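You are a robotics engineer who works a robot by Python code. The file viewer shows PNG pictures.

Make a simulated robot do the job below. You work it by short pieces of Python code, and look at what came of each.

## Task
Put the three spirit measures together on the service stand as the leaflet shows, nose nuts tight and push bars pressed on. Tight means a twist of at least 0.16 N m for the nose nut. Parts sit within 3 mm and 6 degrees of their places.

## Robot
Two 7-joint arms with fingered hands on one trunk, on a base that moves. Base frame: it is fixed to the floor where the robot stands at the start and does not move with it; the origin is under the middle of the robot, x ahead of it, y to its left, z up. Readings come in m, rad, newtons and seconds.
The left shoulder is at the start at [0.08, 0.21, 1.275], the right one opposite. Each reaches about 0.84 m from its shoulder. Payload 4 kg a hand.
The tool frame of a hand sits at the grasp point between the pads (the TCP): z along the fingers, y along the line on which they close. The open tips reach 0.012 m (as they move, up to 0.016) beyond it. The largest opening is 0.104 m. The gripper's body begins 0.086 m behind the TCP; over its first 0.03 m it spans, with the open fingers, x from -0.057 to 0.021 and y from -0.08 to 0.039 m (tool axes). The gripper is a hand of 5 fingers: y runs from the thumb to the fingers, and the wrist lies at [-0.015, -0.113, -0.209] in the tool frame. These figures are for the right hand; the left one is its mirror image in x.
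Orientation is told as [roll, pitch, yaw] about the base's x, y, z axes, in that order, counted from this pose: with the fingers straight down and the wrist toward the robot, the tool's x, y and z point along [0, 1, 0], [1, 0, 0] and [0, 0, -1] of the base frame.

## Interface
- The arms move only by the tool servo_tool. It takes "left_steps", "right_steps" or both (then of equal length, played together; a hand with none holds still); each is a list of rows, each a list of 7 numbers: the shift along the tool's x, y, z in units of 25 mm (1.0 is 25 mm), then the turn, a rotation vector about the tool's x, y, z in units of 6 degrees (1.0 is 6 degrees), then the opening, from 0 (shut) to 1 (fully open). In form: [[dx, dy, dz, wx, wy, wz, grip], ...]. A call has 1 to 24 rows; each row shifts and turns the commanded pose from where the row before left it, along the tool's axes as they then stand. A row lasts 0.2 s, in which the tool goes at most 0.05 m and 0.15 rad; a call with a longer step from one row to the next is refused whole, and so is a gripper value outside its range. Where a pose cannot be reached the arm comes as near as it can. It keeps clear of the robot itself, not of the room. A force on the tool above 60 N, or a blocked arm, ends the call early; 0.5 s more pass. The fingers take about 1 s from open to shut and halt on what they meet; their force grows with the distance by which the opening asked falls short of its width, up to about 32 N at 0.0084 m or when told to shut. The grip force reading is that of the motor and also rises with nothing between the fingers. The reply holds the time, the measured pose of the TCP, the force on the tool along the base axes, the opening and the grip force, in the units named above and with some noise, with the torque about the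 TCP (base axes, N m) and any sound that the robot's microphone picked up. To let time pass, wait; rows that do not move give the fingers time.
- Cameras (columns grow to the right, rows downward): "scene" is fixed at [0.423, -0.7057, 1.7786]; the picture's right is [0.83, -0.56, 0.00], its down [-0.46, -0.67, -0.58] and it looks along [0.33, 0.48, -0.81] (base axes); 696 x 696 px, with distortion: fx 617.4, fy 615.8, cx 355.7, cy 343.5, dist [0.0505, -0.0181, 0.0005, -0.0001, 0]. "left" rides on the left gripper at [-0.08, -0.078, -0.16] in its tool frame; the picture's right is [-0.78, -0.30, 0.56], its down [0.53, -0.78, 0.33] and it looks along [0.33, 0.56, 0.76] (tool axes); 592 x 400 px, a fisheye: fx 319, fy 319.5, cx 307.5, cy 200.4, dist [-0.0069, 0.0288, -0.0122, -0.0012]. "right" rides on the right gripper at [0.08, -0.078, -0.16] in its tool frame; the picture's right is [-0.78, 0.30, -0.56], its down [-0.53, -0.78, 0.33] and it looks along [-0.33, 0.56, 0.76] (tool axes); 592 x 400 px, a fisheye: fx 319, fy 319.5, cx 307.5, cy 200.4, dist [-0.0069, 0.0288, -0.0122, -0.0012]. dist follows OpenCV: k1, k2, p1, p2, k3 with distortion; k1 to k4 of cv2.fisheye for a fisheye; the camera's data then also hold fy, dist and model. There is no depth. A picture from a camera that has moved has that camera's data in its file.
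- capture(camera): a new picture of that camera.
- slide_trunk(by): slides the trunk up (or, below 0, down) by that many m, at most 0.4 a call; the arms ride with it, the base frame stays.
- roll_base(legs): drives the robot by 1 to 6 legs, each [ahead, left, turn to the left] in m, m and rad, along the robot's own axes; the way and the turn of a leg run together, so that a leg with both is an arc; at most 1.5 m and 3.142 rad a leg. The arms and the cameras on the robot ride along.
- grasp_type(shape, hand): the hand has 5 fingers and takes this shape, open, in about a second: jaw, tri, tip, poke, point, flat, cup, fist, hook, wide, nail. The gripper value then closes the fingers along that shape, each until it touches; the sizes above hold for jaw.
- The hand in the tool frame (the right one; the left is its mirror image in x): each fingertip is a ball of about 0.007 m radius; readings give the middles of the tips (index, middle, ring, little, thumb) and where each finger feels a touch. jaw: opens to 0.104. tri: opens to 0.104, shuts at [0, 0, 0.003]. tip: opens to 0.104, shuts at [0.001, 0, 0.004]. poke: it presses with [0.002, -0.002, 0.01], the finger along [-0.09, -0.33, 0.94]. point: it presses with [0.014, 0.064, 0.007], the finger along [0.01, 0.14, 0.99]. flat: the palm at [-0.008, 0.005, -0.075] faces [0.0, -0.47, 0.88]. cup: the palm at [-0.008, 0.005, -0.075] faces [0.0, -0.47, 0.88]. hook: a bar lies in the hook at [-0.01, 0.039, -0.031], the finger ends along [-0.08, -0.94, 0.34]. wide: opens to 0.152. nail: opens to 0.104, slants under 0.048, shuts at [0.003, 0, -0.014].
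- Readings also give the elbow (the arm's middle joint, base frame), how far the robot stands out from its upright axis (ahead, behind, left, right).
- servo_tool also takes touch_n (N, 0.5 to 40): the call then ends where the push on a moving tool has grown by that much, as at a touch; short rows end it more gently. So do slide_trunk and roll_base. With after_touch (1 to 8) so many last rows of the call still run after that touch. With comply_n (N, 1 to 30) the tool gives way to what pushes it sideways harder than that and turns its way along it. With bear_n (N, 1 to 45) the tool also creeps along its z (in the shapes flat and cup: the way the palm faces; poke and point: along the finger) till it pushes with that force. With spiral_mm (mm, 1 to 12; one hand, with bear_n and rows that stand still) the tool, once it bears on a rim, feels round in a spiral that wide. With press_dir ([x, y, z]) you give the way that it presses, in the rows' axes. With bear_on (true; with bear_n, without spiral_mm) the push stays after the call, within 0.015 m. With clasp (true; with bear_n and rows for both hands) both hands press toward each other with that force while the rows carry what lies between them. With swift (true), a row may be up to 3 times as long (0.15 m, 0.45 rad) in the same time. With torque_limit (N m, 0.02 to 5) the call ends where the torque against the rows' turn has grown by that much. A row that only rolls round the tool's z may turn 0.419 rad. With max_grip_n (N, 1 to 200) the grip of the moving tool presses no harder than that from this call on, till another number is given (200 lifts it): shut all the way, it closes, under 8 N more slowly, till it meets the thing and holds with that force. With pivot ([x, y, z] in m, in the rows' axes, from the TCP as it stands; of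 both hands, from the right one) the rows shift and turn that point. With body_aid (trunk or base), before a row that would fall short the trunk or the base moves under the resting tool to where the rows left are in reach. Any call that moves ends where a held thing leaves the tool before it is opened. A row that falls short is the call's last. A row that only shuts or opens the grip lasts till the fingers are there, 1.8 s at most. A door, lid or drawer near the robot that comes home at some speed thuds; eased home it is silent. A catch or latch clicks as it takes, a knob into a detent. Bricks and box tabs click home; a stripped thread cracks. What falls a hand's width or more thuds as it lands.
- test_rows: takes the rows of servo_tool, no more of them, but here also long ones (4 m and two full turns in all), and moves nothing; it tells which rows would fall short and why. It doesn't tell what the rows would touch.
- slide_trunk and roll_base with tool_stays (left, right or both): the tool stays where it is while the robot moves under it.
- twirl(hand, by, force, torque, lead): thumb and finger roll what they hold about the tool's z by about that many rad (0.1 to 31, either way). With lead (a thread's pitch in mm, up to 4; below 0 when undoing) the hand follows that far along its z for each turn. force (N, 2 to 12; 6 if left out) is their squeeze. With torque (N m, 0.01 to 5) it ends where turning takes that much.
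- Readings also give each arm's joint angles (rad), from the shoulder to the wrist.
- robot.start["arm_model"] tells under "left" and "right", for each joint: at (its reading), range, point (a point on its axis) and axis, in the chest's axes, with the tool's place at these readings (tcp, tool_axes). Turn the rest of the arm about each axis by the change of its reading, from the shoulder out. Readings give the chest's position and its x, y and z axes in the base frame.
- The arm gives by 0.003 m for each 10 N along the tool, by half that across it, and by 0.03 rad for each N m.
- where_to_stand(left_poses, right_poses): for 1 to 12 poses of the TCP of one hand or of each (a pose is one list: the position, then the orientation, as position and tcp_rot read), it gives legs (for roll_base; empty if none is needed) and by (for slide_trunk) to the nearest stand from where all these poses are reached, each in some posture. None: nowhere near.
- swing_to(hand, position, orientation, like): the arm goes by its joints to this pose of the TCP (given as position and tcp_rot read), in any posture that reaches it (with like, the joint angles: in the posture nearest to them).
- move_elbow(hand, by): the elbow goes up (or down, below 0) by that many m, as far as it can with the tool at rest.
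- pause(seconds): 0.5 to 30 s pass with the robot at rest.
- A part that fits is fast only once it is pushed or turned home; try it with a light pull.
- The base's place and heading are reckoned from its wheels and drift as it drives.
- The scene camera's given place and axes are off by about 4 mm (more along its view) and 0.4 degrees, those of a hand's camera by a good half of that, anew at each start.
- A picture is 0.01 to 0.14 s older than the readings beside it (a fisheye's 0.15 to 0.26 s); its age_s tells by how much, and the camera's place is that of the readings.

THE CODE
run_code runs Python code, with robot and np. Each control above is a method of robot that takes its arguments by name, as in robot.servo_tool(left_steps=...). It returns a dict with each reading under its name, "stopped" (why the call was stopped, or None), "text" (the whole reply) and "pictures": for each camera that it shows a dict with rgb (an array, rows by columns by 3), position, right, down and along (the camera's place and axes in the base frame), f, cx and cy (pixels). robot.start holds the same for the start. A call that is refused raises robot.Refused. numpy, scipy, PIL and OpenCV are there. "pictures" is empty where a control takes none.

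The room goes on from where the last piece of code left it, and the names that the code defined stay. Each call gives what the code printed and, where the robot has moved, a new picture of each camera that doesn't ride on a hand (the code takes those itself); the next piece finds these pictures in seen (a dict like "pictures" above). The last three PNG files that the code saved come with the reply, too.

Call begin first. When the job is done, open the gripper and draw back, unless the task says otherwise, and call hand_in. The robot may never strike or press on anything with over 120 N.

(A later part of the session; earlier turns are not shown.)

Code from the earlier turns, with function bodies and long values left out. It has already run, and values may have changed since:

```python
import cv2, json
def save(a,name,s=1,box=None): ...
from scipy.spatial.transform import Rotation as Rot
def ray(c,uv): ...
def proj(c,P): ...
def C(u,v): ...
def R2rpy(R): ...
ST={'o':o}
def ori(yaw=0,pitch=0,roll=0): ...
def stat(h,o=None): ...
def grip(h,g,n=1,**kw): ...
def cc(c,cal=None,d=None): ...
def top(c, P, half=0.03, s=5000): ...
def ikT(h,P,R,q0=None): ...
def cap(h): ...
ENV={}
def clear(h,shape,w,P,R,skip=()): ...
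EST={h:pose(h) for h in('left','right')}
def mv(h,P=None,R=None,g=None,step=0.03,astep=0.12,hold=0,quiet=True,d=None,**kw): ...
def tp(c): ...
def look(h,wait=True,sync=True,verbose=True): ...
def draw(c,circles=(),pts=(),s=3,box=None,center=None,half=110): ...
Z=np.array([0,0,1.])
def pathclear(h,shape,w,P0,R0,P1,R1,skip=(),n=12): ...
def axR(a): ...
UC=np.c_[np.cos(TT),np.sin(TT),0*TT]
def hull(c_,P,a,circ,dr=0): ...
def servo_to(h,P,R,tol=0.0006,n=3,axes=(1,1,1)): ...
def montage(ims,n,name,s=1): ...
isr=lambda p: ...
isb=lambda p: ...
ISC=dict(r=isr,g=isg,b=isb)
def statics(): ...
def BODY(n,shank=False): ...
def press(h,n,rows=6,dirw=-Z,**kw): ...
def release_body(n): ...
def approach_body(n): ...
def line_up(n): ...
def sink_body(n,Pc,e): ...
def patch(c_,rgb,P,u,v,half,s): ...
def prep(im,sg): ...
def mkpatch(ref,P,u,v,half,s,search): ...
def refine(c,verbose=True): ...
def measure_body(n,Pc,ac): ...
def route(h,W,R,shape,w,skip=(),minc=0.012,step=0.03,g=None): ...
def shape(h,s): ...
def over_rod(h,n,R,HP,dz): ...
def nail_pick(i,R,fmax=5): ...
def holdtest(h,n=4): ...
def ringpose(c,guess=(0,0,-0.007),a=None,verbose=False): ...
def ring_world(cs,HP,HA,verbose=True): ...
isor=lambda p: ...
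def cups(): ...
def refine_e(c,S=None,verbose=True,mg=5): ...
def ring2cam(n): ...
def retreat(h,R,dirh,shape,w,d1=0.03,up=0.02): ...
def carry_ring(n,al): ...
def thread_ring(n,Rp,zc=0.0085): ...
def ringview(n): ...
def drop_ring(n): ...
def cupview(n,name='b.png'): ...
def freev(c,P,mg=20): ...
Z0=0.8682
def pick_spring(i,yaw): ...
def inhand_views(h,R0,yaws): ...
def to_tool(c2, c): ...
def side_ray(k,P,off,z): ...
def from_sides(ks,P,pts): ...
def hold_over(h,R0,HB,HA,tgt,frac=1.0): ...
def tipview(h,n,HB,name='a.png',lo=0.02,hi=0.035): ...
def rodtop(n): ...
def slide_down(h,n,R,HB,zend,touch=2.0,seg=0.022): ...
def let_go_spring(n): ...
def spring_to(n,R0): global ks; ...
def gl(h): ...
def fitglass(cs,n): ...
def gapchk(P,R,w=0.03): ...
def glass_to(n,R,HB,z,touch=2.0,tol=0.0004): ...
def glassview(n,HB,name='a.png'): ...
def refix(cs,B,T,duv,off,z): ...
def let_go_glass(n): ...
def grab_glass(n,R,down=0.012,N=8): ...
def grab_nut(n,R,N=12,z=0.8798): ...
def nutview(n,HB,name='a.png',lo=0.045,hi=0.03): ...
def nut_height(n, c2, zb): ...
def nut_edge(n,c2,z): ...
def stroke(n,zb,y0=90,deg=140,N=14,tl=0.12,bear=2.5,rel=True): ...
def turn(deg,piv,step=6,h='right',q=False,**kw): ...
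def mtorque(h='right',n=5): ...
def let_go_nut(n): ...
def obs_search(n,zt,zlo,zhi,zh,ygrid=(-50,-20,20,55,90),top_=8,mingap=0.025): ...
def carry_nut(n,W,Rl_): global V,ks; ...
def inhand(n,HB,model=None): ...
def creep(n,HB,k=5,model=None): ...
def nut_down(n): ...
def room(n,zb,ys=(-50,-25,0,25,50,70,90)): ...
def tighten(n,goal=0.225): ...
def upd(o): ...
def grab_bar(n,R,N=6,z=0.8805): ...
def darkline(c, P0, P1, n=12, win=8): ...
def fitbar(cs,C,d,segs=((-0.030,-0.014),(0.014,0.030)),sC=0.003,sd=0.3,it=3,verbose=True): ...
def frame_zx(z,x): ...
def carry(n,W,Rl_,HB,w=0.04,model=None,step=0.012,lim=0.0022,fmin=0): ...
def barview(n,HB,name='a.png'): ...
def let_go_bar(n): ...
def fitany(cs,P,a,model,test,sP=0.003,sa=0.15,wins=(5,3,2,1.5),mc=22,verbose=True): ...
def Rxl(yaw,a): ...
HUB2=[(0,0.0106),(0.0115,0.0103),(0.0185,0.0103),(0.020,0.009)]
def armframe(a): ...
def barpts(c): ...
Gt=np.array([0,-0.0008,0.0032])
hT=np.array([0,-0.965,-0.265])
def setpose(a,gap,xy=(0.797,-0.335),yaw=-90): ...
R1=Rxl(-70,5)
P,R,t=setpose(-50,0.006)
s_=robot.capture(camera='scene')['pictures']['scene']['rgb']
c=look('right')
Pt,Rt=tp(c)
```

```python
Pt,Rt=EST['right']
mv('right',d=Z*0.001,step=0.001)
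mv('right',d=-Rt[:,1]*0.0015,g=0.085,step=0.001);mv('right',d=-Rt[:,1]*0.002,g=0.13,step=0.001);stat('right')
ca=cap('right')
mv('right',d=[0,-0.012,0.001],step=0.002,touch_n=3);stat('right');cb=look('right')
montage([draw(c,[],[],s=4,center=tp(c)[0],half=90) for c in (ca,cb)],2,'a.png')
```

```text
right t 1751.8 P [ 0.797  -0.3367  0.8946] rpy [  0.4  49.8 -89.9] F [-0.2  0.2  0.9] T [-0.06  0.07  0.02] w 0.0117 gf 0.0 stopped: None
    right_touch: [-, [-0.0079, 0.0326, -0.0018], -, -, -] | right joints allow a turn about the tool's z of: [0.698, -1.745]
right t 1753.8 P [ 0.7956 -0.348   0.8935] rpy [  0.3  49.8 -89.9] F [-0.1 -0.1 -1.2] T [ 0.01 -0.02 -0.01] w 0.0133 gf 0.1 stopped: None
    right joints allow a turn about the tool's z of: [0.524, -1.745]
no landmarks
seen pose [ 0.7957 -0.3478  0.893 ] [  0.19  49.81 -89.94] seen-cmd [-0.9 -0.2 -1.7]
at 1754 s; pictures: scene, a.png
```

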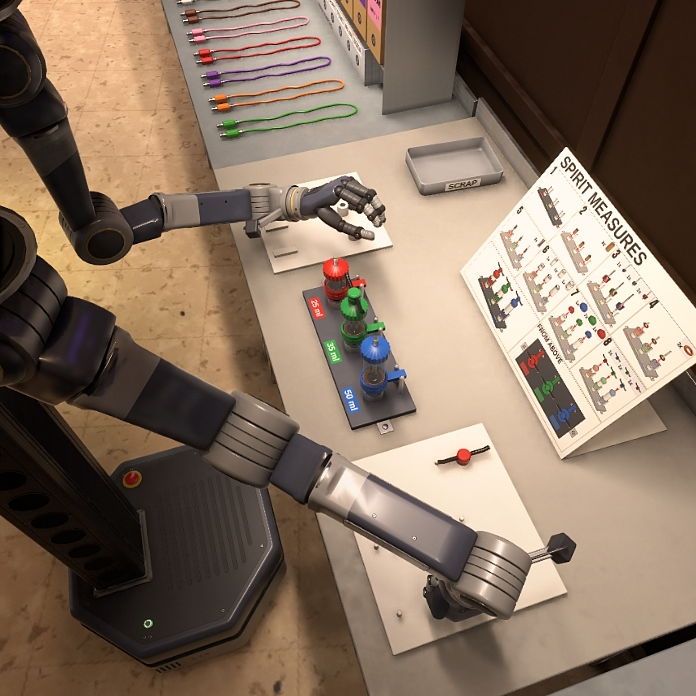

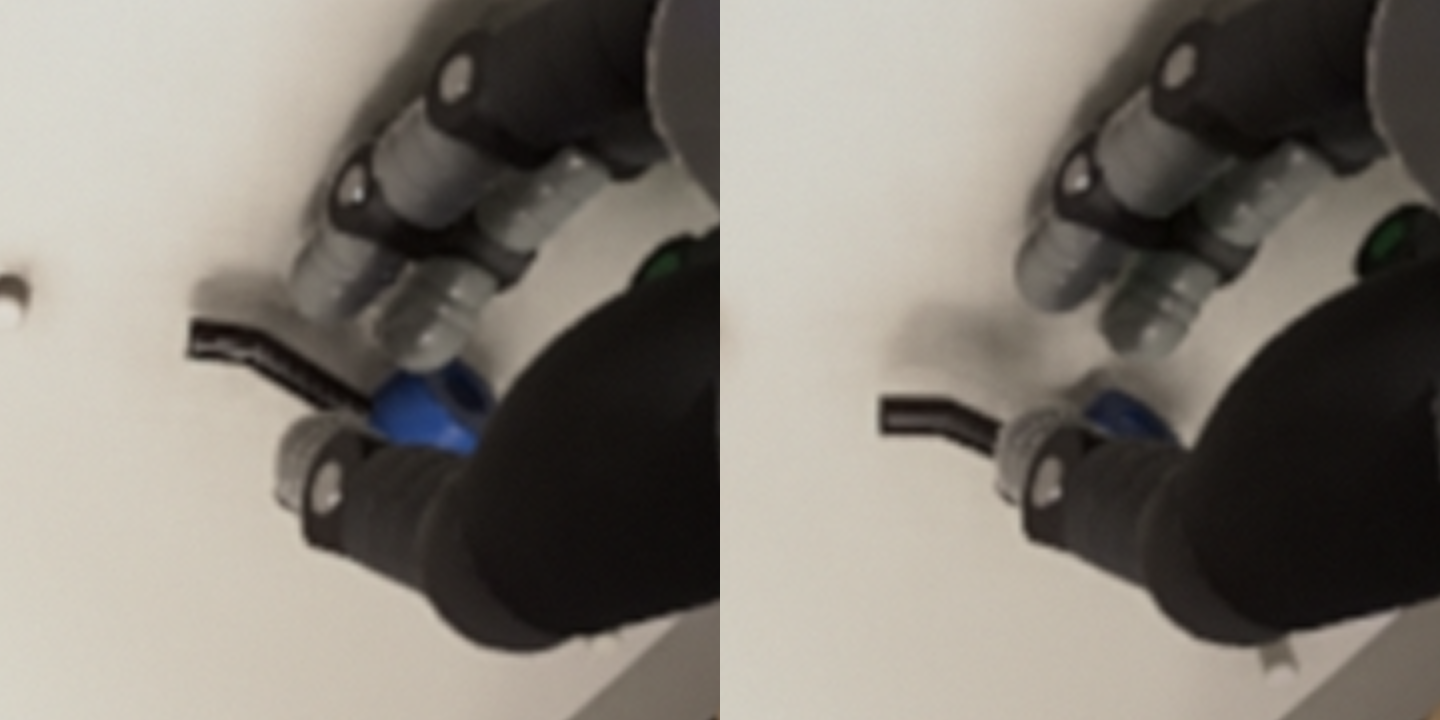

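```python
Pt,Rt=EST['right']
mv('right',d=-Rt[:,2]*0.03+Z*0.005,step=0.006,touch_n=3)
route('right',[[0.785,-0.35,0.95]],Rxl(-90,-10),'tri',0.02,g=0.5,minc=0.005);c1=look('right')
route('right',[[0.77,-0.33,0.945]],ori(0),'tri',0.05);c2=look('right')
montage([top(c,np.array([0.775,-0.33,0.879]),0.06,6000) for c in (c1,c2)],2,'b.png')
```

```text
route [(0.026, 'table')]
no landmarks
seen pose [ 0.7846 -0.3482  0.9526] [ -0.05  10.43 -89.78] seen-cmd [-0.4  1.8  2.6]
route [(0.0668, 'pegs')]
no landmarks
seen pose [ 0.7696 -0.3317  0.9432] [-0.28 -0.1  -0.3 ] seen-cmd [-0.4 -1.7 -1.8]
at 1762 s; pictures: scene, b.png
```

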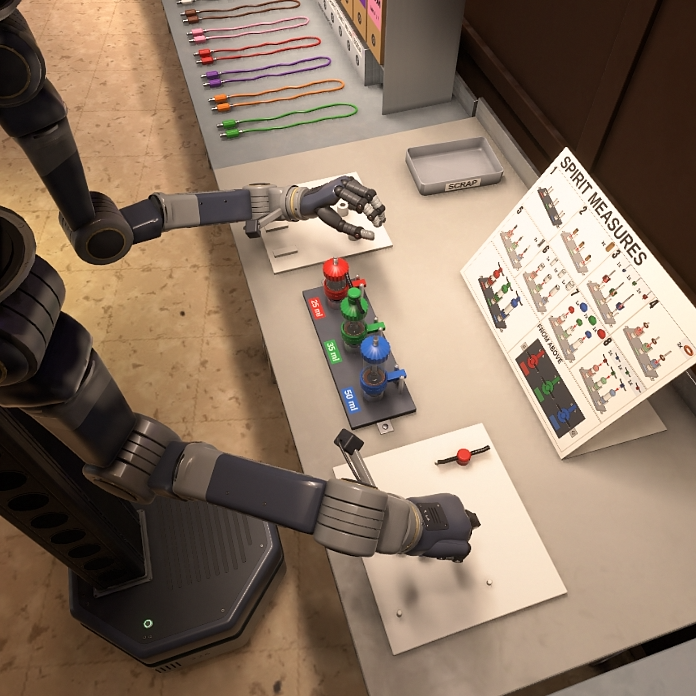

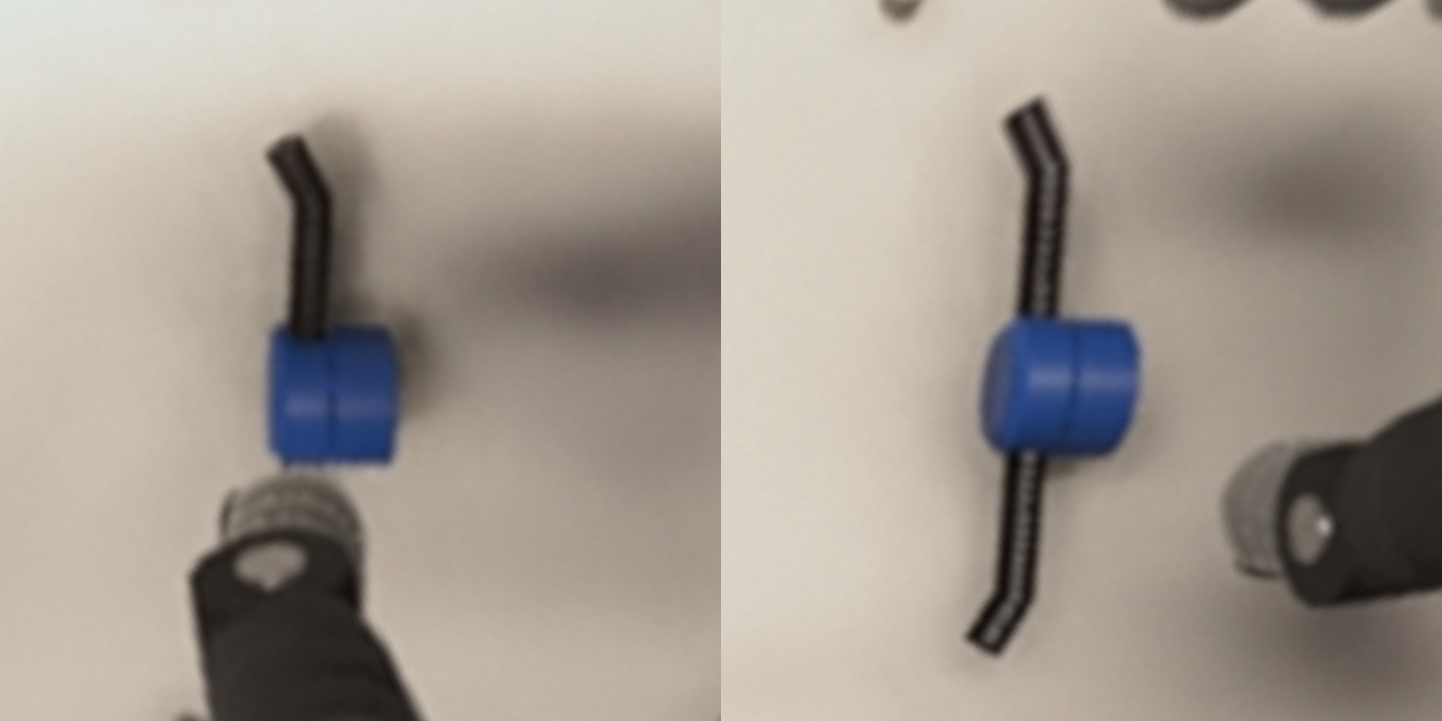

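```python
def barmodel(c,C,b,h,im=None,s=6,col=(0,255,255)):
    k=cc(c);im=draw(c,[],s=s) if im is None else im
    H=hull(k,C-h*0.0143,h,HUB2);cv2.polylines(im,[np.round((H+.5)*s-.5).astype(np.int32)],True,col,1)
    L=np.array([C-b*0.042+h*0.0055,C-b*0.0325,C+b*0.0325,C+b*0.042+h*0.0055]);U=proj(k,L);cv2.polylines(im,[np.round((U+.5)*s-.5).astype(np.int32)],False,col,1)
    R=axR(h)
    for z in (0,0.011):
        U=proj(k,C+h*(z-0.0143)+(UC*0.0106)@R.T);cv2.polylines(im,[np.round((U+.5)*s-.5).astype(np.int32)],True,col,1)
    return im
def crop(im,c,P,s,half):
    u,v=proj(cc(c),P);u=int(u);v=int(v);return im[(v-half)*s:(v+half)*s,(u-half)*s:(u+half)*s]
Pt,Rt=tp(c);ims=[]
for ang in (15,0):
    hT_=np.array([0,-np.cos(np.radians(ang)),-np.sin(np.radians(ang))])
    ims.append(crop(barmodel(c,Pt+Rt@np.array([-0.0268,-0.0006,0.0018]),Rt[:,0],Rt@hT_,s=8),c,Pt-Rt[:,0]*0.008,8,45))
montage(ims,2,'a.png')
Pb,hb=fitany([c1,c2],np.array([0.7705,-0.3355,0.879]),[0.03,1,-0.04],HUB2,ISC['b'],wins=(7,4,2,1.5))
Cb,db=fitbar([c1,c2],Pb+hb*0.0143,[1,-0.05,0.17],segs=((0.014,0.030),));print((Cb-Pb)@hb,db@hb)
montage([crop(barmodel(k,Cb,db,hb,s=5),k,Cb,5,70) for k in (c1,c2)],2,'b.png')
```

```text
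fit [ 0.7696 -0.3351  0.8805] [ 0.0485  0.9985 -0.024 ] az 87.2 el -1.4 [59, 71] 0.25
bar [ 0.77   -0.3208  0.8818] [ 0.9893 -0.0361  0.1415] az -2.1 el 8.1 n 24 med mm 0.04
0.014220888895035057 0.0085626235276829
at 1762 s; pictures: a.png, b.png
```

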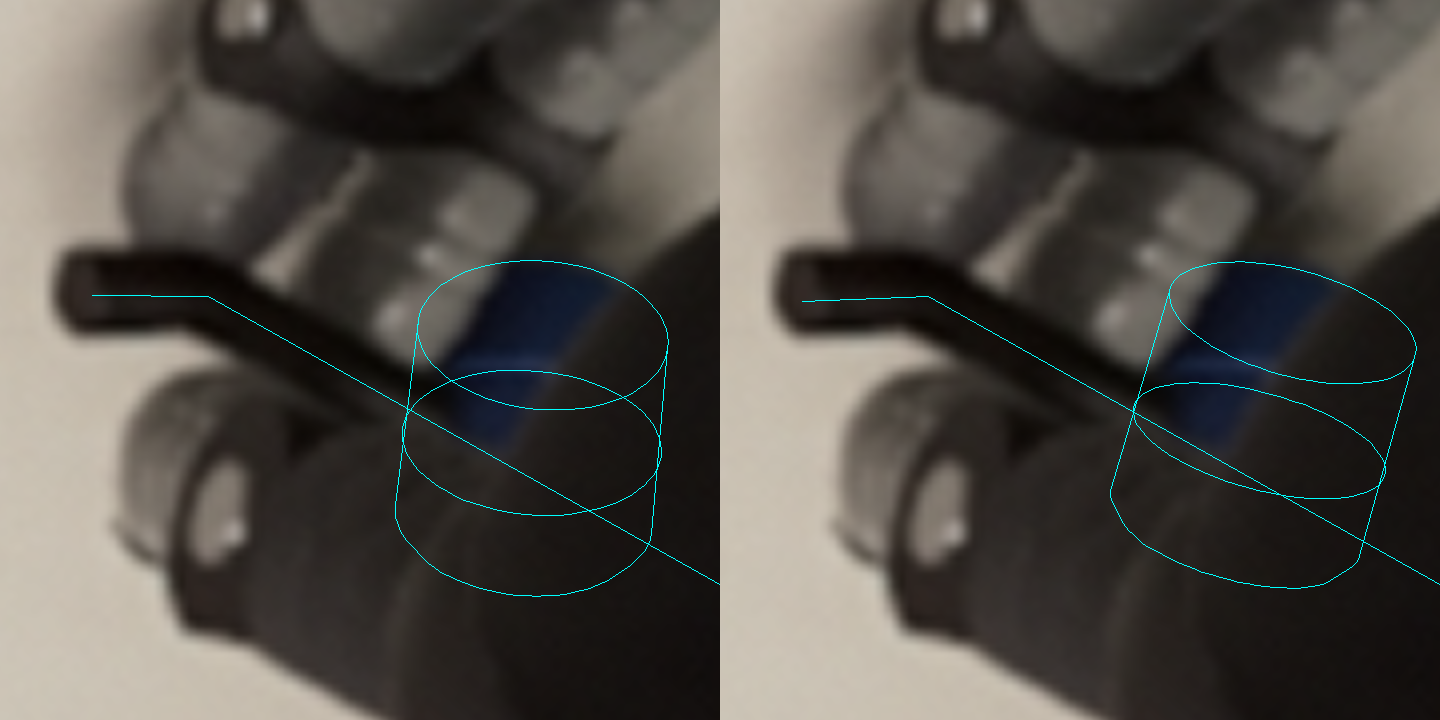

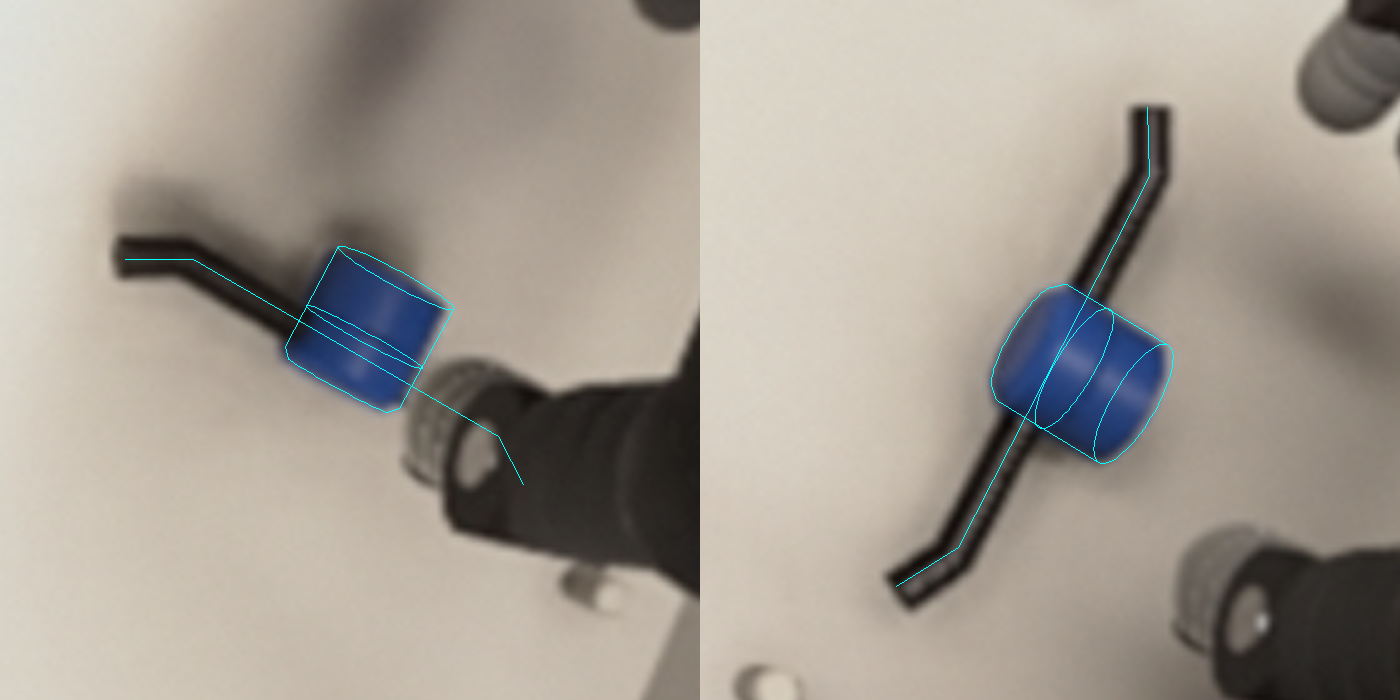

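```python
for pos in ([0.948,-0.30,0.886],[0.948,-0.27,0.886],[0.948,-0.34,0.886],[0.80,-0.435,0.886]):
    print(pos,[(yaw,a,float(round(ikT('right',pos,Rxl(yaw,a))[1],3)),float(round(ikT('right',pos,Rxl(yaw,a))[2],2))) for yaw in (-100,-90,-75) for a in (-45,-52)])
dz=Pb[2]-(Z0+0.0106);print('dz',dz)
Cb2=np.r_[Cb[:2],Z0+0.0103];db=np.array([0.985,-0.040,0.17]);db/=np.linalg.norm(db);G=Cb2+db*0.0268
for a in (25,30,35,40):
    R=armframe(a);Pg=G-R[:,2]*0.0033-R[:,1]*0.0
    print(a,np.degrees(R2rpy(R)).round(1),clear('right','tri',0.011,Pg,R,('table',)),clear('right','tri',0.011,Pg,R)[:2],pathclear('right','tri',0.014,Pg+Z*0.04,R,Pg,R,('table',))[:2],np.round(ikT('right',Pg,R)[1:3],3))
montage([top(k,np.array([0.83,-0.32,Z0]),0.14,2500) for k in (c1,c2)],2,'b.png')
```

```text
[0.948, -0.3, 0.886] [(-100, -45, 0.019, 0.0), (-100, -52, 0.027, 0.0), (-90, -45, 0.028, 0.0), (-90, -52, 0.039, 0.0), (-75, -45, 0.04, 0.0), (-75, -52, 0.055, 0.0)]
[0.948, -0.27, 0.886] [(-100, -45, 0.012, 0.0), (-100, -52, 0.018, 0.0), (-90, -45, 0.02, 0.0), (-90, -52, 0.03, 0.0), (-75, -45, 0.033, 0.0), (-75, -52, 0.047, 0.0)]
[0.948, -0.34, 0.886] [(-100, -45, 0.031, 0.0), (-100, -52, 0.04, 0.0), (-90, -45, 0.039, 0.0), (-90, -52, 0.051, 0.0), (-75, -45, 0.052, 0.0), (-75, -52, 0.067, 0.0)]
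[0.8, -0.435, 0.886] [(-100, -45, 0.0, 0.45), (-100, -52, 0.0, 0.22), (-90, -45, 0.0, 0.34), (-90, -52, 0.003, 0.0), (-75, -45, 0.0, 0.11), (-75, -52, 0.017, 0.0)]
dz 0.0016798757496379046
25 [ 10.8 -24.6 -96.9] (np.float64(0.0083), 'nutOnb', array([-0.015, -0.113, -0.209])) (np.float64(0.0041), 'table') (np.float64(0.0083), 'nutOnb') [0.    0.772]
30 [ 11.3 -29.5 -97.9] (np.float64(-0.006), 'nutOnb', array([-0.015, -0.113, -0.209])) (np.float64(-0.006), 'nutOnb') (np.float64(-0.006), 'nutOnb') [0.    0.707]
35 [ 11.9 -34.4 -99.1] (np.float64(-0.0162), 'nutOnb', array([-0.015, -0.113, -0.209])) (np.float64(-0.0162), 'nutOnb') (np.float64(-0.0168), 'nutOnb') [0.    0.633]
40 [  12.7  -39.3 -100.4] (np.float64(-0.0215), 'glb', array([-0.015, -0.113, -0.209])) (np.float64(-0.0215), 'glb') (np.float64(-0.026), 'nutOnb') [0.    0.549]
at 1762 s; pictures: b.png
```

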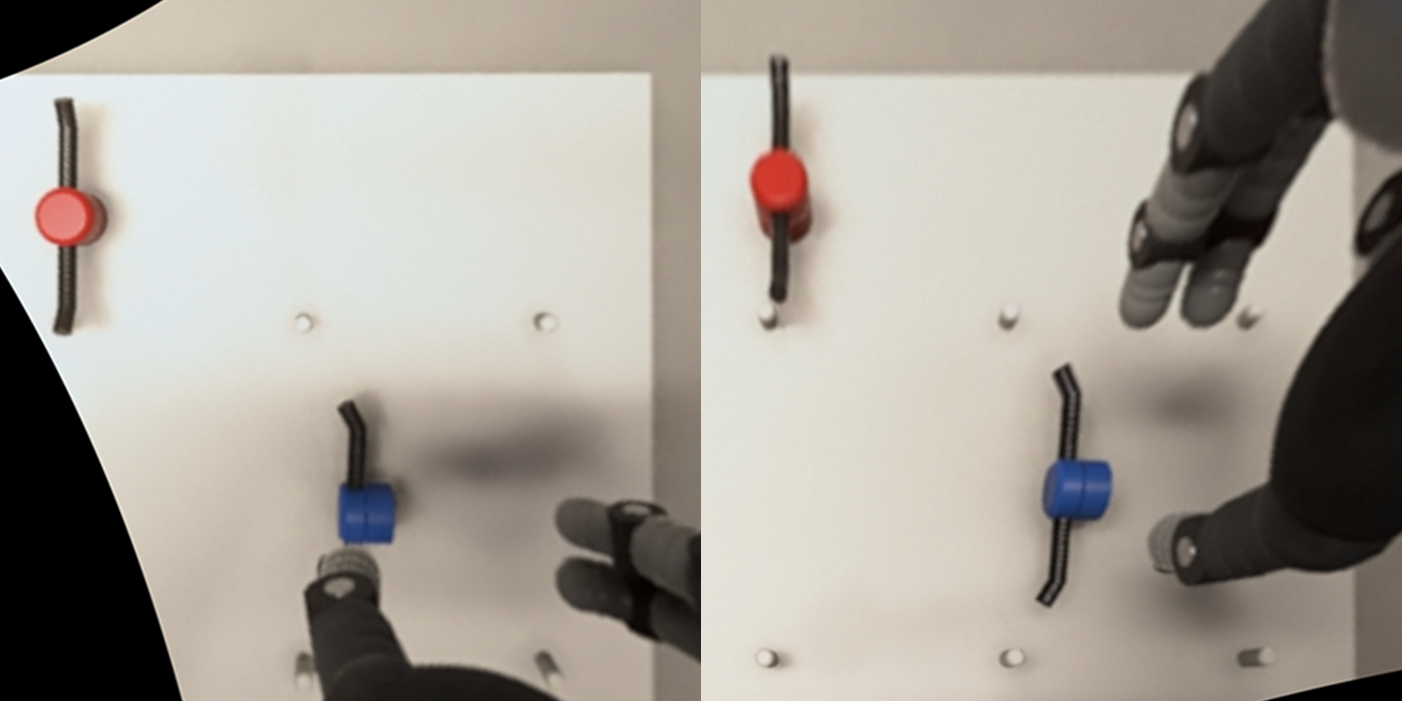

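```python
def frame_bar(d,a):
    y0=np.cross(-Z,d);y0/=np.linalg.norm(y0);z0=np.cross(d,y0)
    return np.array([d,y0,z0]).T@Rot.from_rotvec([-np.radians(a),0,0]).as_matrix()
for az in (35,50,65):
    d_=np.array([np.cos(np.radians(az))*0.985,np.sin(np.radians(az))*0.985,0.17]);G_=np.array([0.77,-0.36,Z0+0.0103])+d_*0.0268;R=frame_bar(d_,38)
    print(az,G_,clear('right','tri',0.011,G_-R[:,2]*0.0033,R,('table',)),clear('right','tri',0.011,G_-R[:,2]*0.0033,R),np.round(ikT('right',G_,R)[1:3],3),ikT('right',G_,R)[3][3])
Ra=frame_bar(db,12);Pg=G-Ra[:,2]*0.0036
route('right',[Pg-Ra[:,2]*0.06,Pg-Ra[:,2]*0.018],Ra,'tri',0.018,minc=0.003,g=0.17,step=0.015)
c=look('right');Pt,Rt=tp(c)
P3,h3=fitany([c],Pb-Z*dz,hb,HUB2,ISC['b'],sP=np.array([0.003,0.003,0.0002]),sa=0.01)
C3,d3=fitbar([c],P3+hb*0.0143,db,segs=((0.013,0.030),),sC=0.001,sd=0.02)
save(crop(barmodel(c,C3,d3,hb,s=6),c,G,6,75),'a.png')
```

```text
35 [ 0.7916 -0.3449  0.8831] (np.float64(0.0398), 'pegs', array([-0.   , -0.033, -0.05 ])) (np.float64(0.0017), 'table', array([-0.   , -0.012,  0.003])) [0.    1.096] [ 0.3587 -0.1435  1.0693]
50 [ 0.787  -0.3398  0.8831] (np.float64(0.0274), 'pegs', array([-0.   , -0.033, -0.05 ])) (np.float64(0.0017), 'table', array([-0.   , -0.012,  0.003])) [0.    0.995] [ 0.3345 -0.1238  1.0745]
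65 [ 0.7812 -0.3361  0.8831] (np.float64(0.0208), 'pegs', array([-0.   , -0.033, -0.05 ])) (np.float64(0.0017), 'table', array([-0.   , -0.012,  0.003])) [0.   0.97] [ 0.322  -0.1363  1.0761]
route [(0.0641, 'table'), (0.0237, 'table')]
no landmarks
seen pose [ 0.7949 -0.318   0.9043] [  9.59 -11.8  -94.37] seen-cmd [ 2.  -0.7  0.5]
fit [ 0.7687 -0.3382  0.8744] [ 0.048   0.9985 -0.0248] az 87.2 el -1.4 [36] 0.1
bar [ 0.769  -0.3291  0.8753] [0.9813 0.1432 0.1286] az 8.3 el 7.4 n 12 med mm 0.2
at 1766 s; pictures: scene, a.png
```

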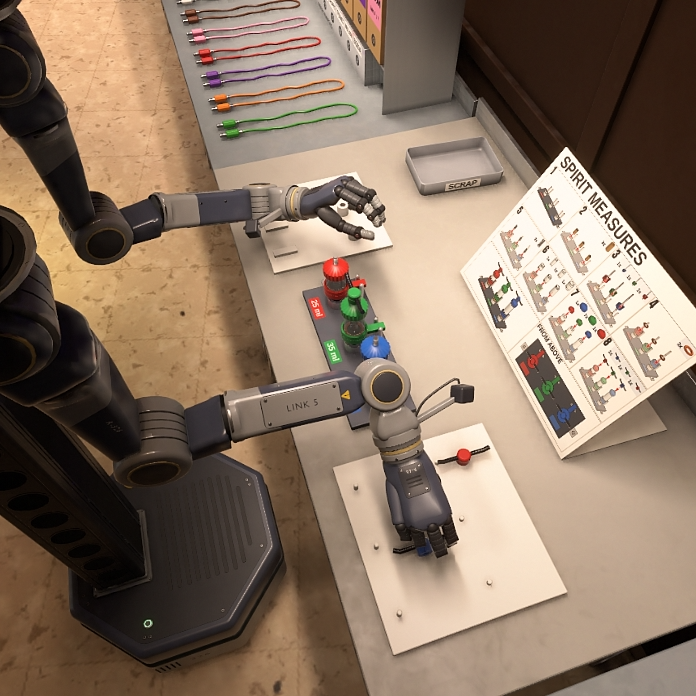

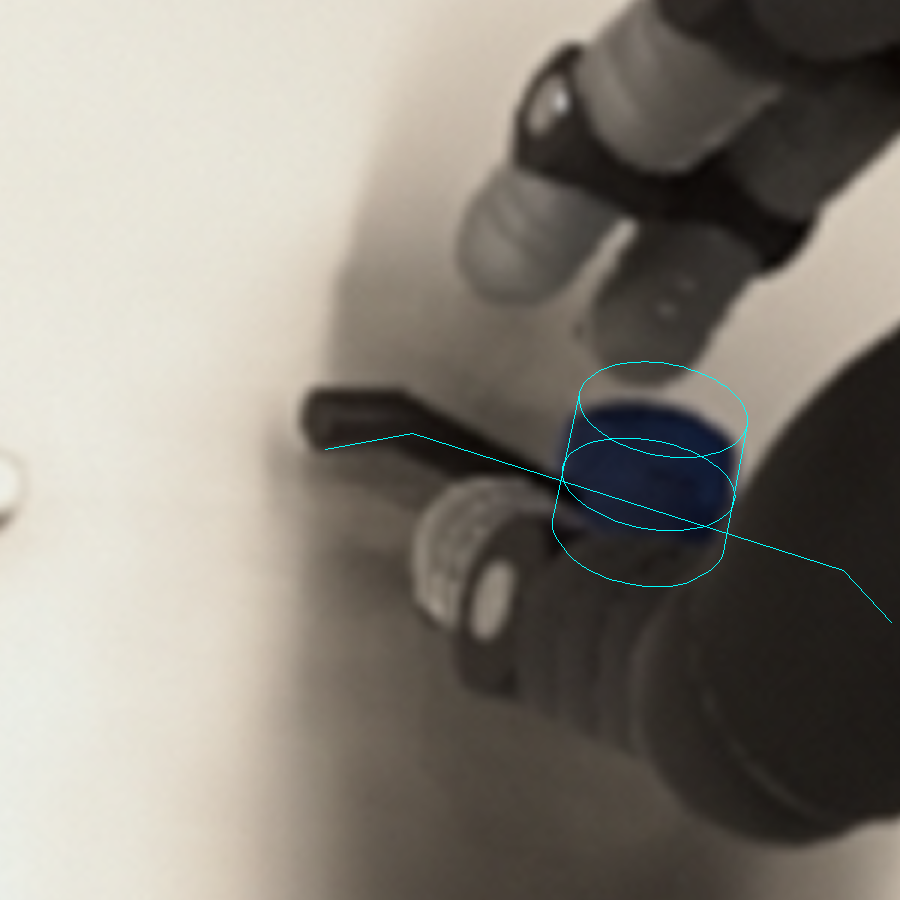

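```python
def croppix(c,P,s,half,xy):
    u,v=proj(cc(c),P);return np.array([int(u)-half+(xy[0]+.5)/s-.5,int(v)-half+(xy[1]+.5)/s-.5])
def onplane(c,uv,z):
    k=cc(c);d=ray(k,np.array(uv));return k['position']+d*(z-k['position'][2])/d[2]
Kb=onplane(c,croppix(c,G,6,75,(402,420)),Z0+0.0103+0.0325*0.17);print(Kb,Cb2+db*0.0325)
Cb3=Kb-db*0.0325;G=Cb3+db*0.0268;Pg=G-Ra[:,2]*0.0036
o=mv('right',Pg-Ra[:,2]*0.007,Ra,step=0.003,touch_n=2);assert not o['stopped']
c=servo_to('right',Pg-Ra[:,2]*0.006,Ra,0.0007,2)
o=mv('right',Pg,Ra,step=0.0015,touch_n=2);print(o['stopped'])
c=look('right');Pt,Rt=tp(c);print('G in tool',Rt.T@(G-Pt));save(crop(barmodel(c,Cb3,db,hb,s=6),c,G,6,75),'a.png')
```

```text
[ 0.8038 -0.3226  0.884 ] [ 0.802  -0.3221  0.884 ]
servo err mm [-0.3 -0.3  0.8] tries 1
None
no landmarks
seen pose [ 0.7979 -0.3214  0.8875] [ 10.04 -11.87 -94.45] seen-cmd [0.3 0.2 1. ]
G in tool [-0.0004  0.      0.0046]
at 1771 s; pictures: scene, a.png
```

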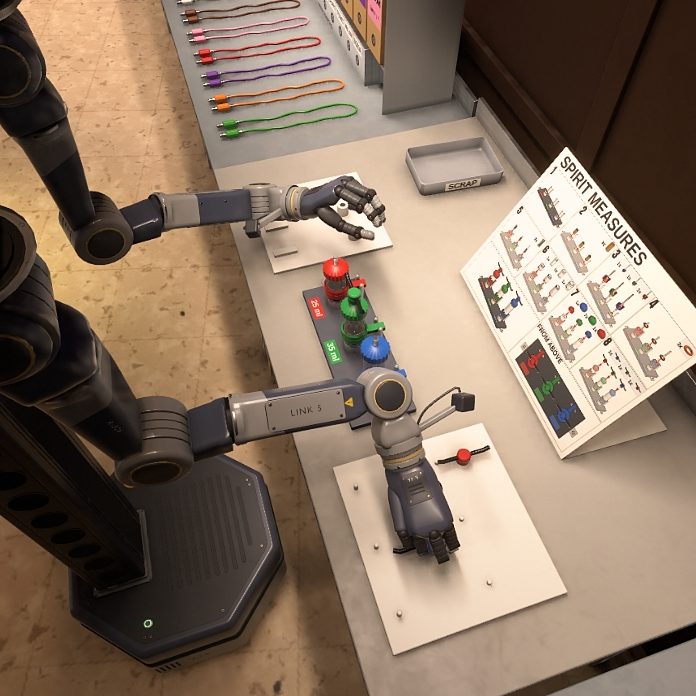

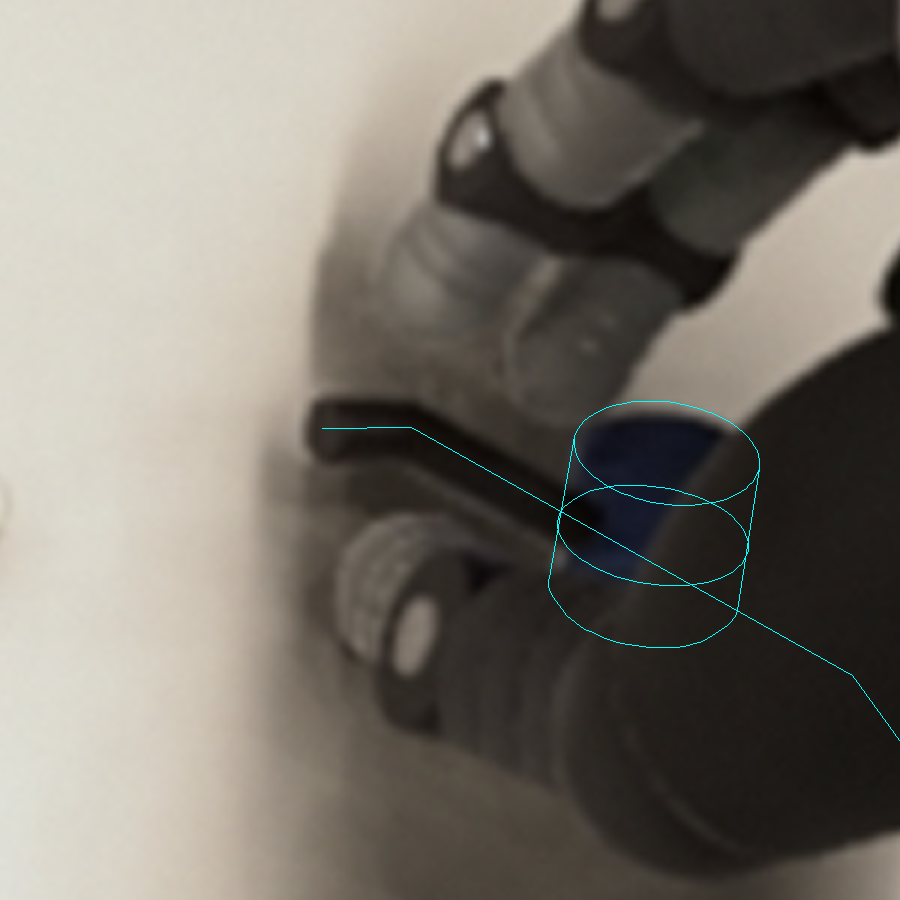

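```python
o=grip('right',0.0,1,max_grip_n=7.5);upd(robot.pause(seconds=1));stat('right')
ca=look('right');Pt,Rt=tp(ca);zgrip=Pt[2]
mv('right',d=Z*0.005,step=0.002);holdtest('right',1)
az=38;d_=np.array([np.cos(np.radians(az))*0.985,np.sin(np.radians(az))*0.985,0.17]);G_=np.array([0.77,-0.355,Z0+0.0103])+d_*0.0268;R2=frame_bar(d_,12);P2=G_-R2[:,2]*0.0036;P2[2]=zgrip
route('right',[P2+Z*0.005],R2,'tri',0.005,step=0.006,minc=0.004);holdtest('right',1)
o=mv('right',P2-Z*0.001,R2,step=0.0008,touch_n=1.5,quiet=False)
cb=look('right');hT=np.array([0,-np.cos(np.radians(10.5)),-np.sin(np.radians(10.5))])
montage([crop(barmodel(k,tp(k)[0]+tp(k)[1]@np.array([-0.0268,-0.0006,0.0035]),tp(k)[1][:,0],tp(k)[1]@hT,s=7),k,tp(k)[0]-tp(k)[1][:,0]*0.006,7,50) for k in (ca,cb)],2,'a.png')
```

```text
right t 1773.1 P [ 0.7979 -0.3216  0.8873] rpy [ 10.1 -11.9 -94.4] F [-0.4  0.1  1.4] T [ 0.02 -0.03  0.  ] w 0.0046 gf 6.8 stopped: None
    left_mean force: [0.31, -0.02, -0.13] | right_mean force: [-0.21, 0.2, -0.16] | right_touch: [[0.0086, 0.0027, 0.0038], [-0.0105, 0.0035, 0.0032], -, -, [0.0007, -0.0066, 0.004]]
no landmarks
seen pose [ 0.798  -0.3214  0.8876] [ 10.05 -11.87 -94.45] seen-cmd [0.1 0.  0. ]
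0.0046 7.7 [[0.0095, 0.0031, 0.0042], [-0.0102, 0.0037, 0.0033], None, None, [0.0004, -0.0065, 0.0029]] None
route [(0.0137, 'table')]
0.0046 7.1 [[0.0093, 0.0035, 0.004], [-0.0097, 0.0041, 0.0028], None, None, [0.0001, -0.0051, 0.0044]] None
right t 1780.0 P [ 0.7896 -0.3383  0.8872] rpy [ 10.4 -11.8 -54.1] F [ 0.5 -0.5 -0.2] T [-0.02  0.01  0.01] w 0.0046 gf 7.4 stopped: None
    right_touch: [[0.0099, 0.0032, 0.0039], [-0.0112, 0.0033, 0.0029], -, -, [0.0005, -0.005, 0.0039]] | right joints allow a turn about the tool's z of: [2.793, -0.175]
    meas-cmd [-0.3  0.2  0.6] 0.36
no landmarks
seen pose [ 0.7893 -0.3376  0.8862] [ 10.31 -11.83 -54.1 ] seen-cmd [-0.5  0.9 -0.4]
at 1781 s; pictures: scene, a.png
```

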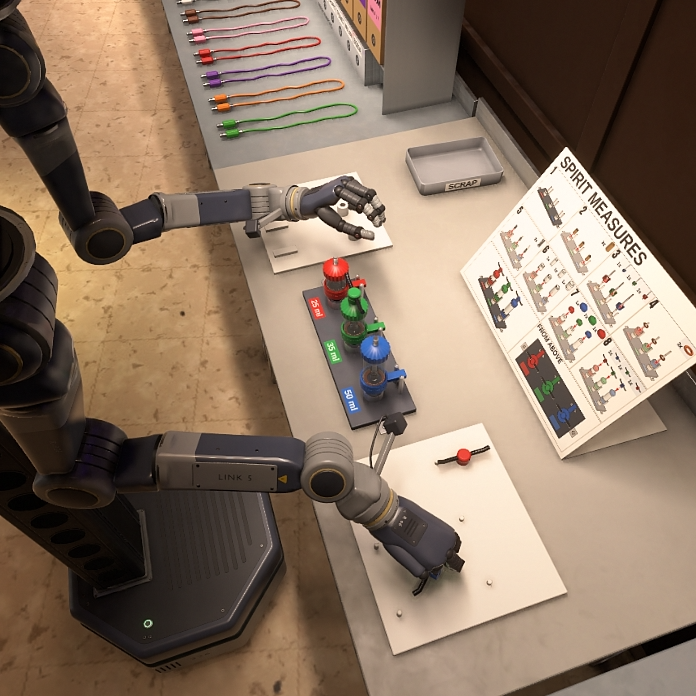

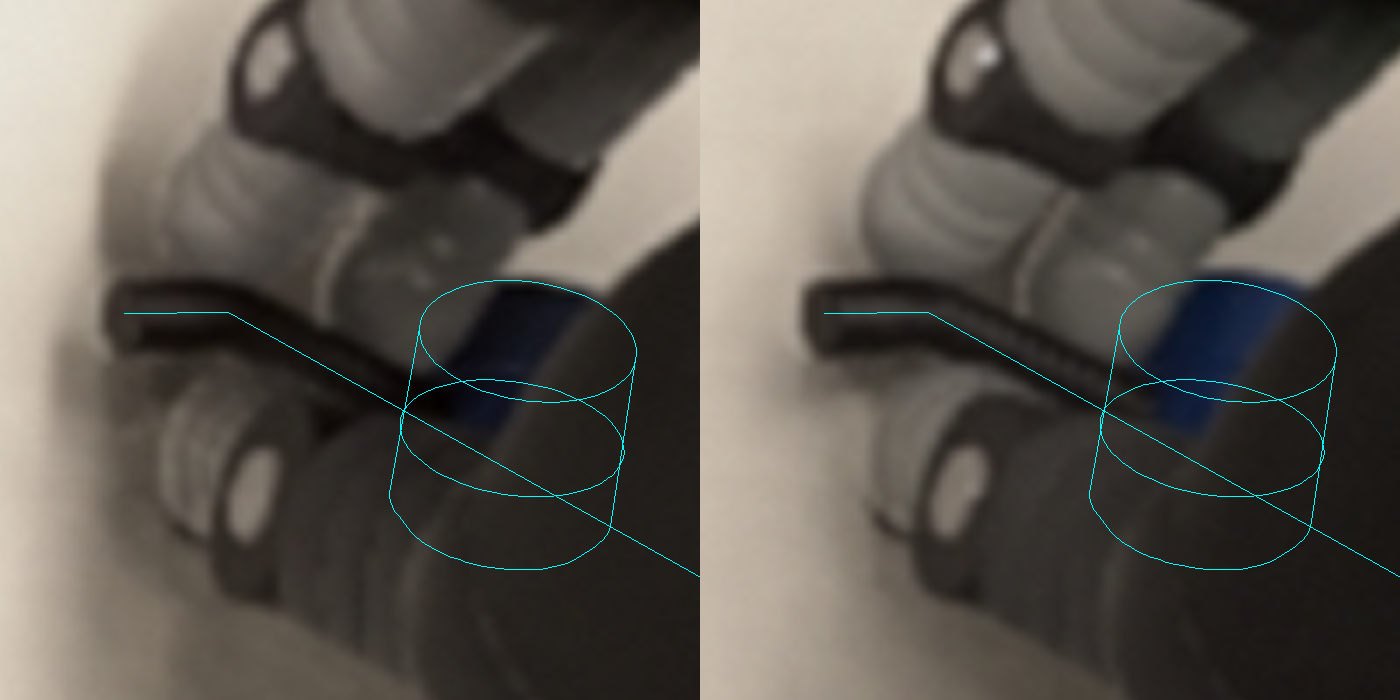

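```python
Pt,Rt=EST['right'];G=Pt+Rt@np.array([0,-0.0006,0.0033]);db=Rt[:,0].copy();hb=Rt@hT
mv('right',d=Z*0.0005,step=0.001);grip('right',0.135,3);c0=look('right')
A1=37;Ra=Rt@Rot.from_rotvec([-np.radians(A1-12),0,0]).as_matrix()
Pg=G-Ra@np.array([0,-0.001,0.0036])
print(pathclear('right','tri',0.013,*EST['right'],Pg+Z*0.002,Ra),ikT('right',Pg,Ra)[1:3])
o=mv('right',Pg+Z*0.002,Ra,step=0.002,astep=0.04,touch_n=2.5,quiet=False)
c=look('right');print('G in tool',tp(c)[1].T@(G-tp(c)[0]),ST['o']['right_fingertips'])
montage([crop(barmodel(k,G-db*0.0268,db,hb,s=7),k,G-db*0.006,7,50) for k in (c0,c)],2,'a.png')
```

```text
no landmarks
seen pose [ 0.7894 -0.3377  0.886 ] [ 10.31 -11.76 -54.1 ] seen-cmd [ 0.1 -0.1 -0.7]
(np.float64(0.004), 'table', array([-0.   , -0.014,  0.003])) (np.float64(6.362763514185112e-06), np.float64(0.992807025079935))
right t 1785.6 P [ 0.7893 -0.3374  0.8888] rpy [ 12.8 -36.3 -59.5] F [-0.2 -0.9 -0.3] T [ 0.   -0.01  0.  ] w 0.0148 gf 0.0 stopped: None
    right joints allow a turn about the tool's z of: [4.712, -1.92]
    meas-cmd [ 0.8 -0.8  0.5] 0.21
no landmarks
seen pose [ 0.7893 -0.3367  0.8888] [ 12.72 -36.35 -59.42] seen-cmd [ 0.8 -0.1  0.5]
G in tool [-0.001  -0.0028  0.0051] [[0.0092, 0.0143, 0.0043], [-0.0092, 0.0135, 0.0046], [-0.0246, -0.0068, -0.0555], [-0.0366, -0.0079, -0.0621], [0.0002, -0.015, 0.0033]]
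at 1786 s; pictures: scene, a.png
```

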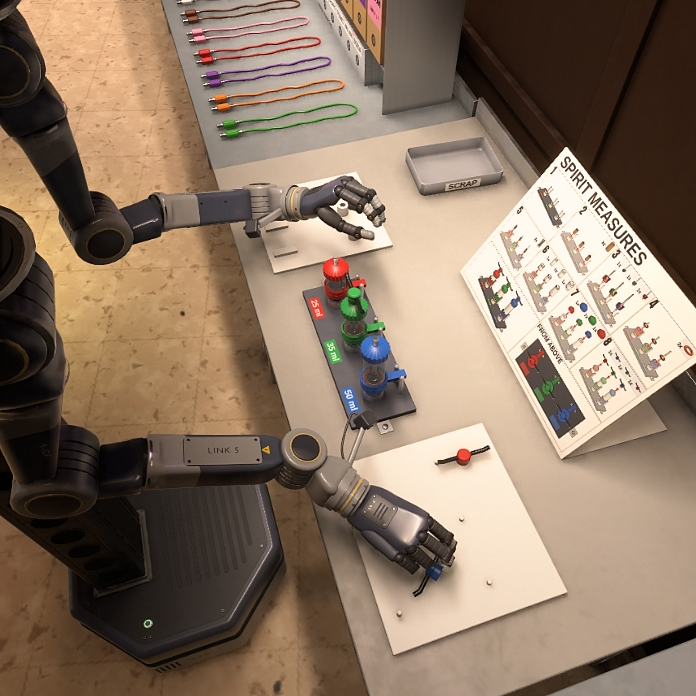

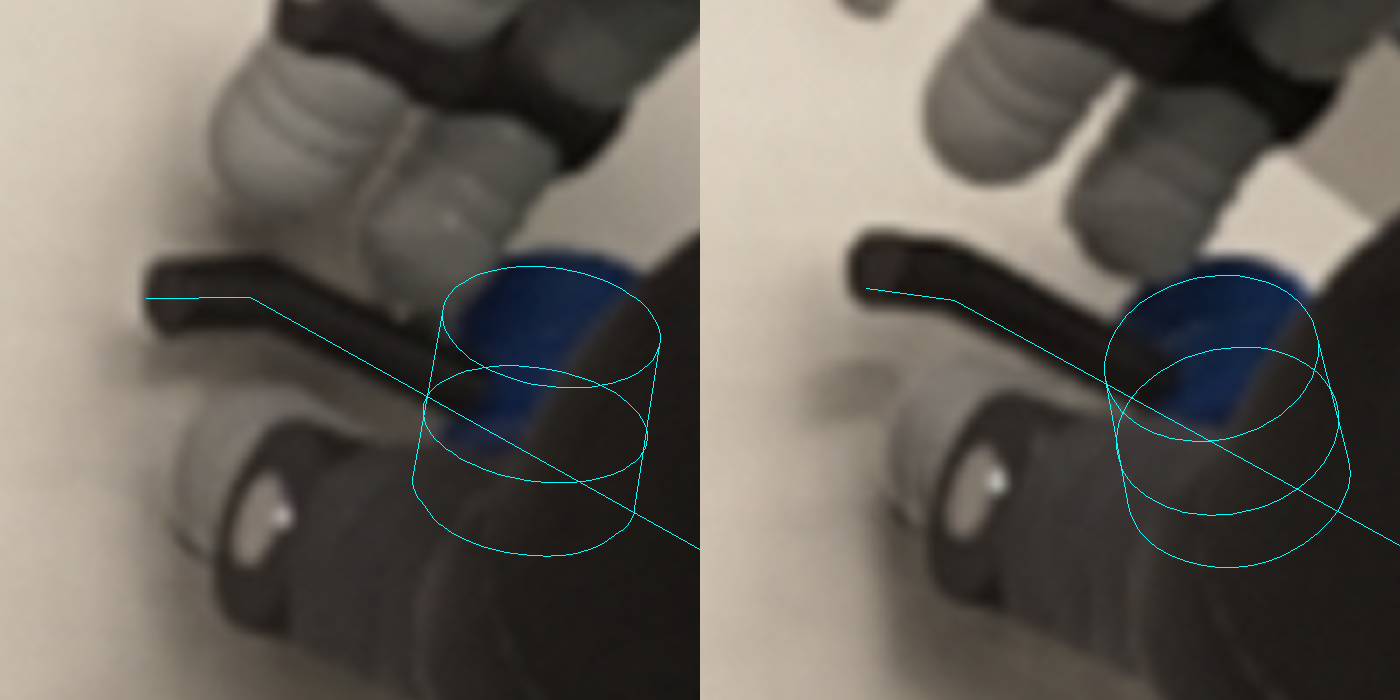

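```python
o=mv('right',d=-Z*0.001,step=0.0005,touch_n=1.8);stat('right')
o=grip('right',0.0,1,max_grip_n=7.5);upd(robot.pause(seconds=1));stat('right')
ca=look('right');Pt,Rt=tp(ca);zgrip=Pt[2]
mv('right',d=Z*0.005,step=0.002);holdtest('right',2);cb=look('right')
hT=np.array([0,-np.cos(np.radians(35.5)),-np.sin(np.radians(35.5))])
montage([crop(barmodel(k,tp(k)[0]+tp(k)[1]@np.array([-0.0275,-0.0006,0.0035]),tp(k)[1][:,0],tp(k)[1]@hT,s=7),k,tp(k)[0]-tp(k)[1][:,0]*0.006,7,50) for k in (ca,cb)],2,'a.png')
```

```text
right t 1787.0 P [ 0.7893 -0.3383  0.889 ] rpy [ 12.6 -36.3 -59.4] F [-0.2 -0.6  0.8] T [-0.   -0.02 -0.02] w 0.0148 gf 0.1 stopped: None
    right joints allow a turn about the tool's z of: [4.712, -1.92]
right t 1789.1 P [ 0.7892 -0.3382  0.889 ] rpy [ 12.6 -36.3 -59.4] F [ 0.4 -0.1  0.7] T [-0.02  0.04 -0.02] w 0.0001 gf 3.9 stopped: None
    left_mean force: [0.17, 0.22, 0.28] | right_mean force: [0.1, -0.2, 0.46] | right_touch: [-, [-0.0108, 0.0044, 0.01], -, -, -]
no landmarks
seen pose [ 0.7892 -0.3372  0.8887] [ 12.65 -36.36 -59.4 ] seen-cmd [-0.1 -0.6  1. ]
0.0001 7.5 None None
0.0001 7.4 None None
no landmarks
seen pose [ 0.7883 -0.3373  0.8924] [ 12.66 -36.38 -59.39] seen-cmd [-0.9 -0.  -1.3]
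at 1793 s; pictures: scene, a.png
```

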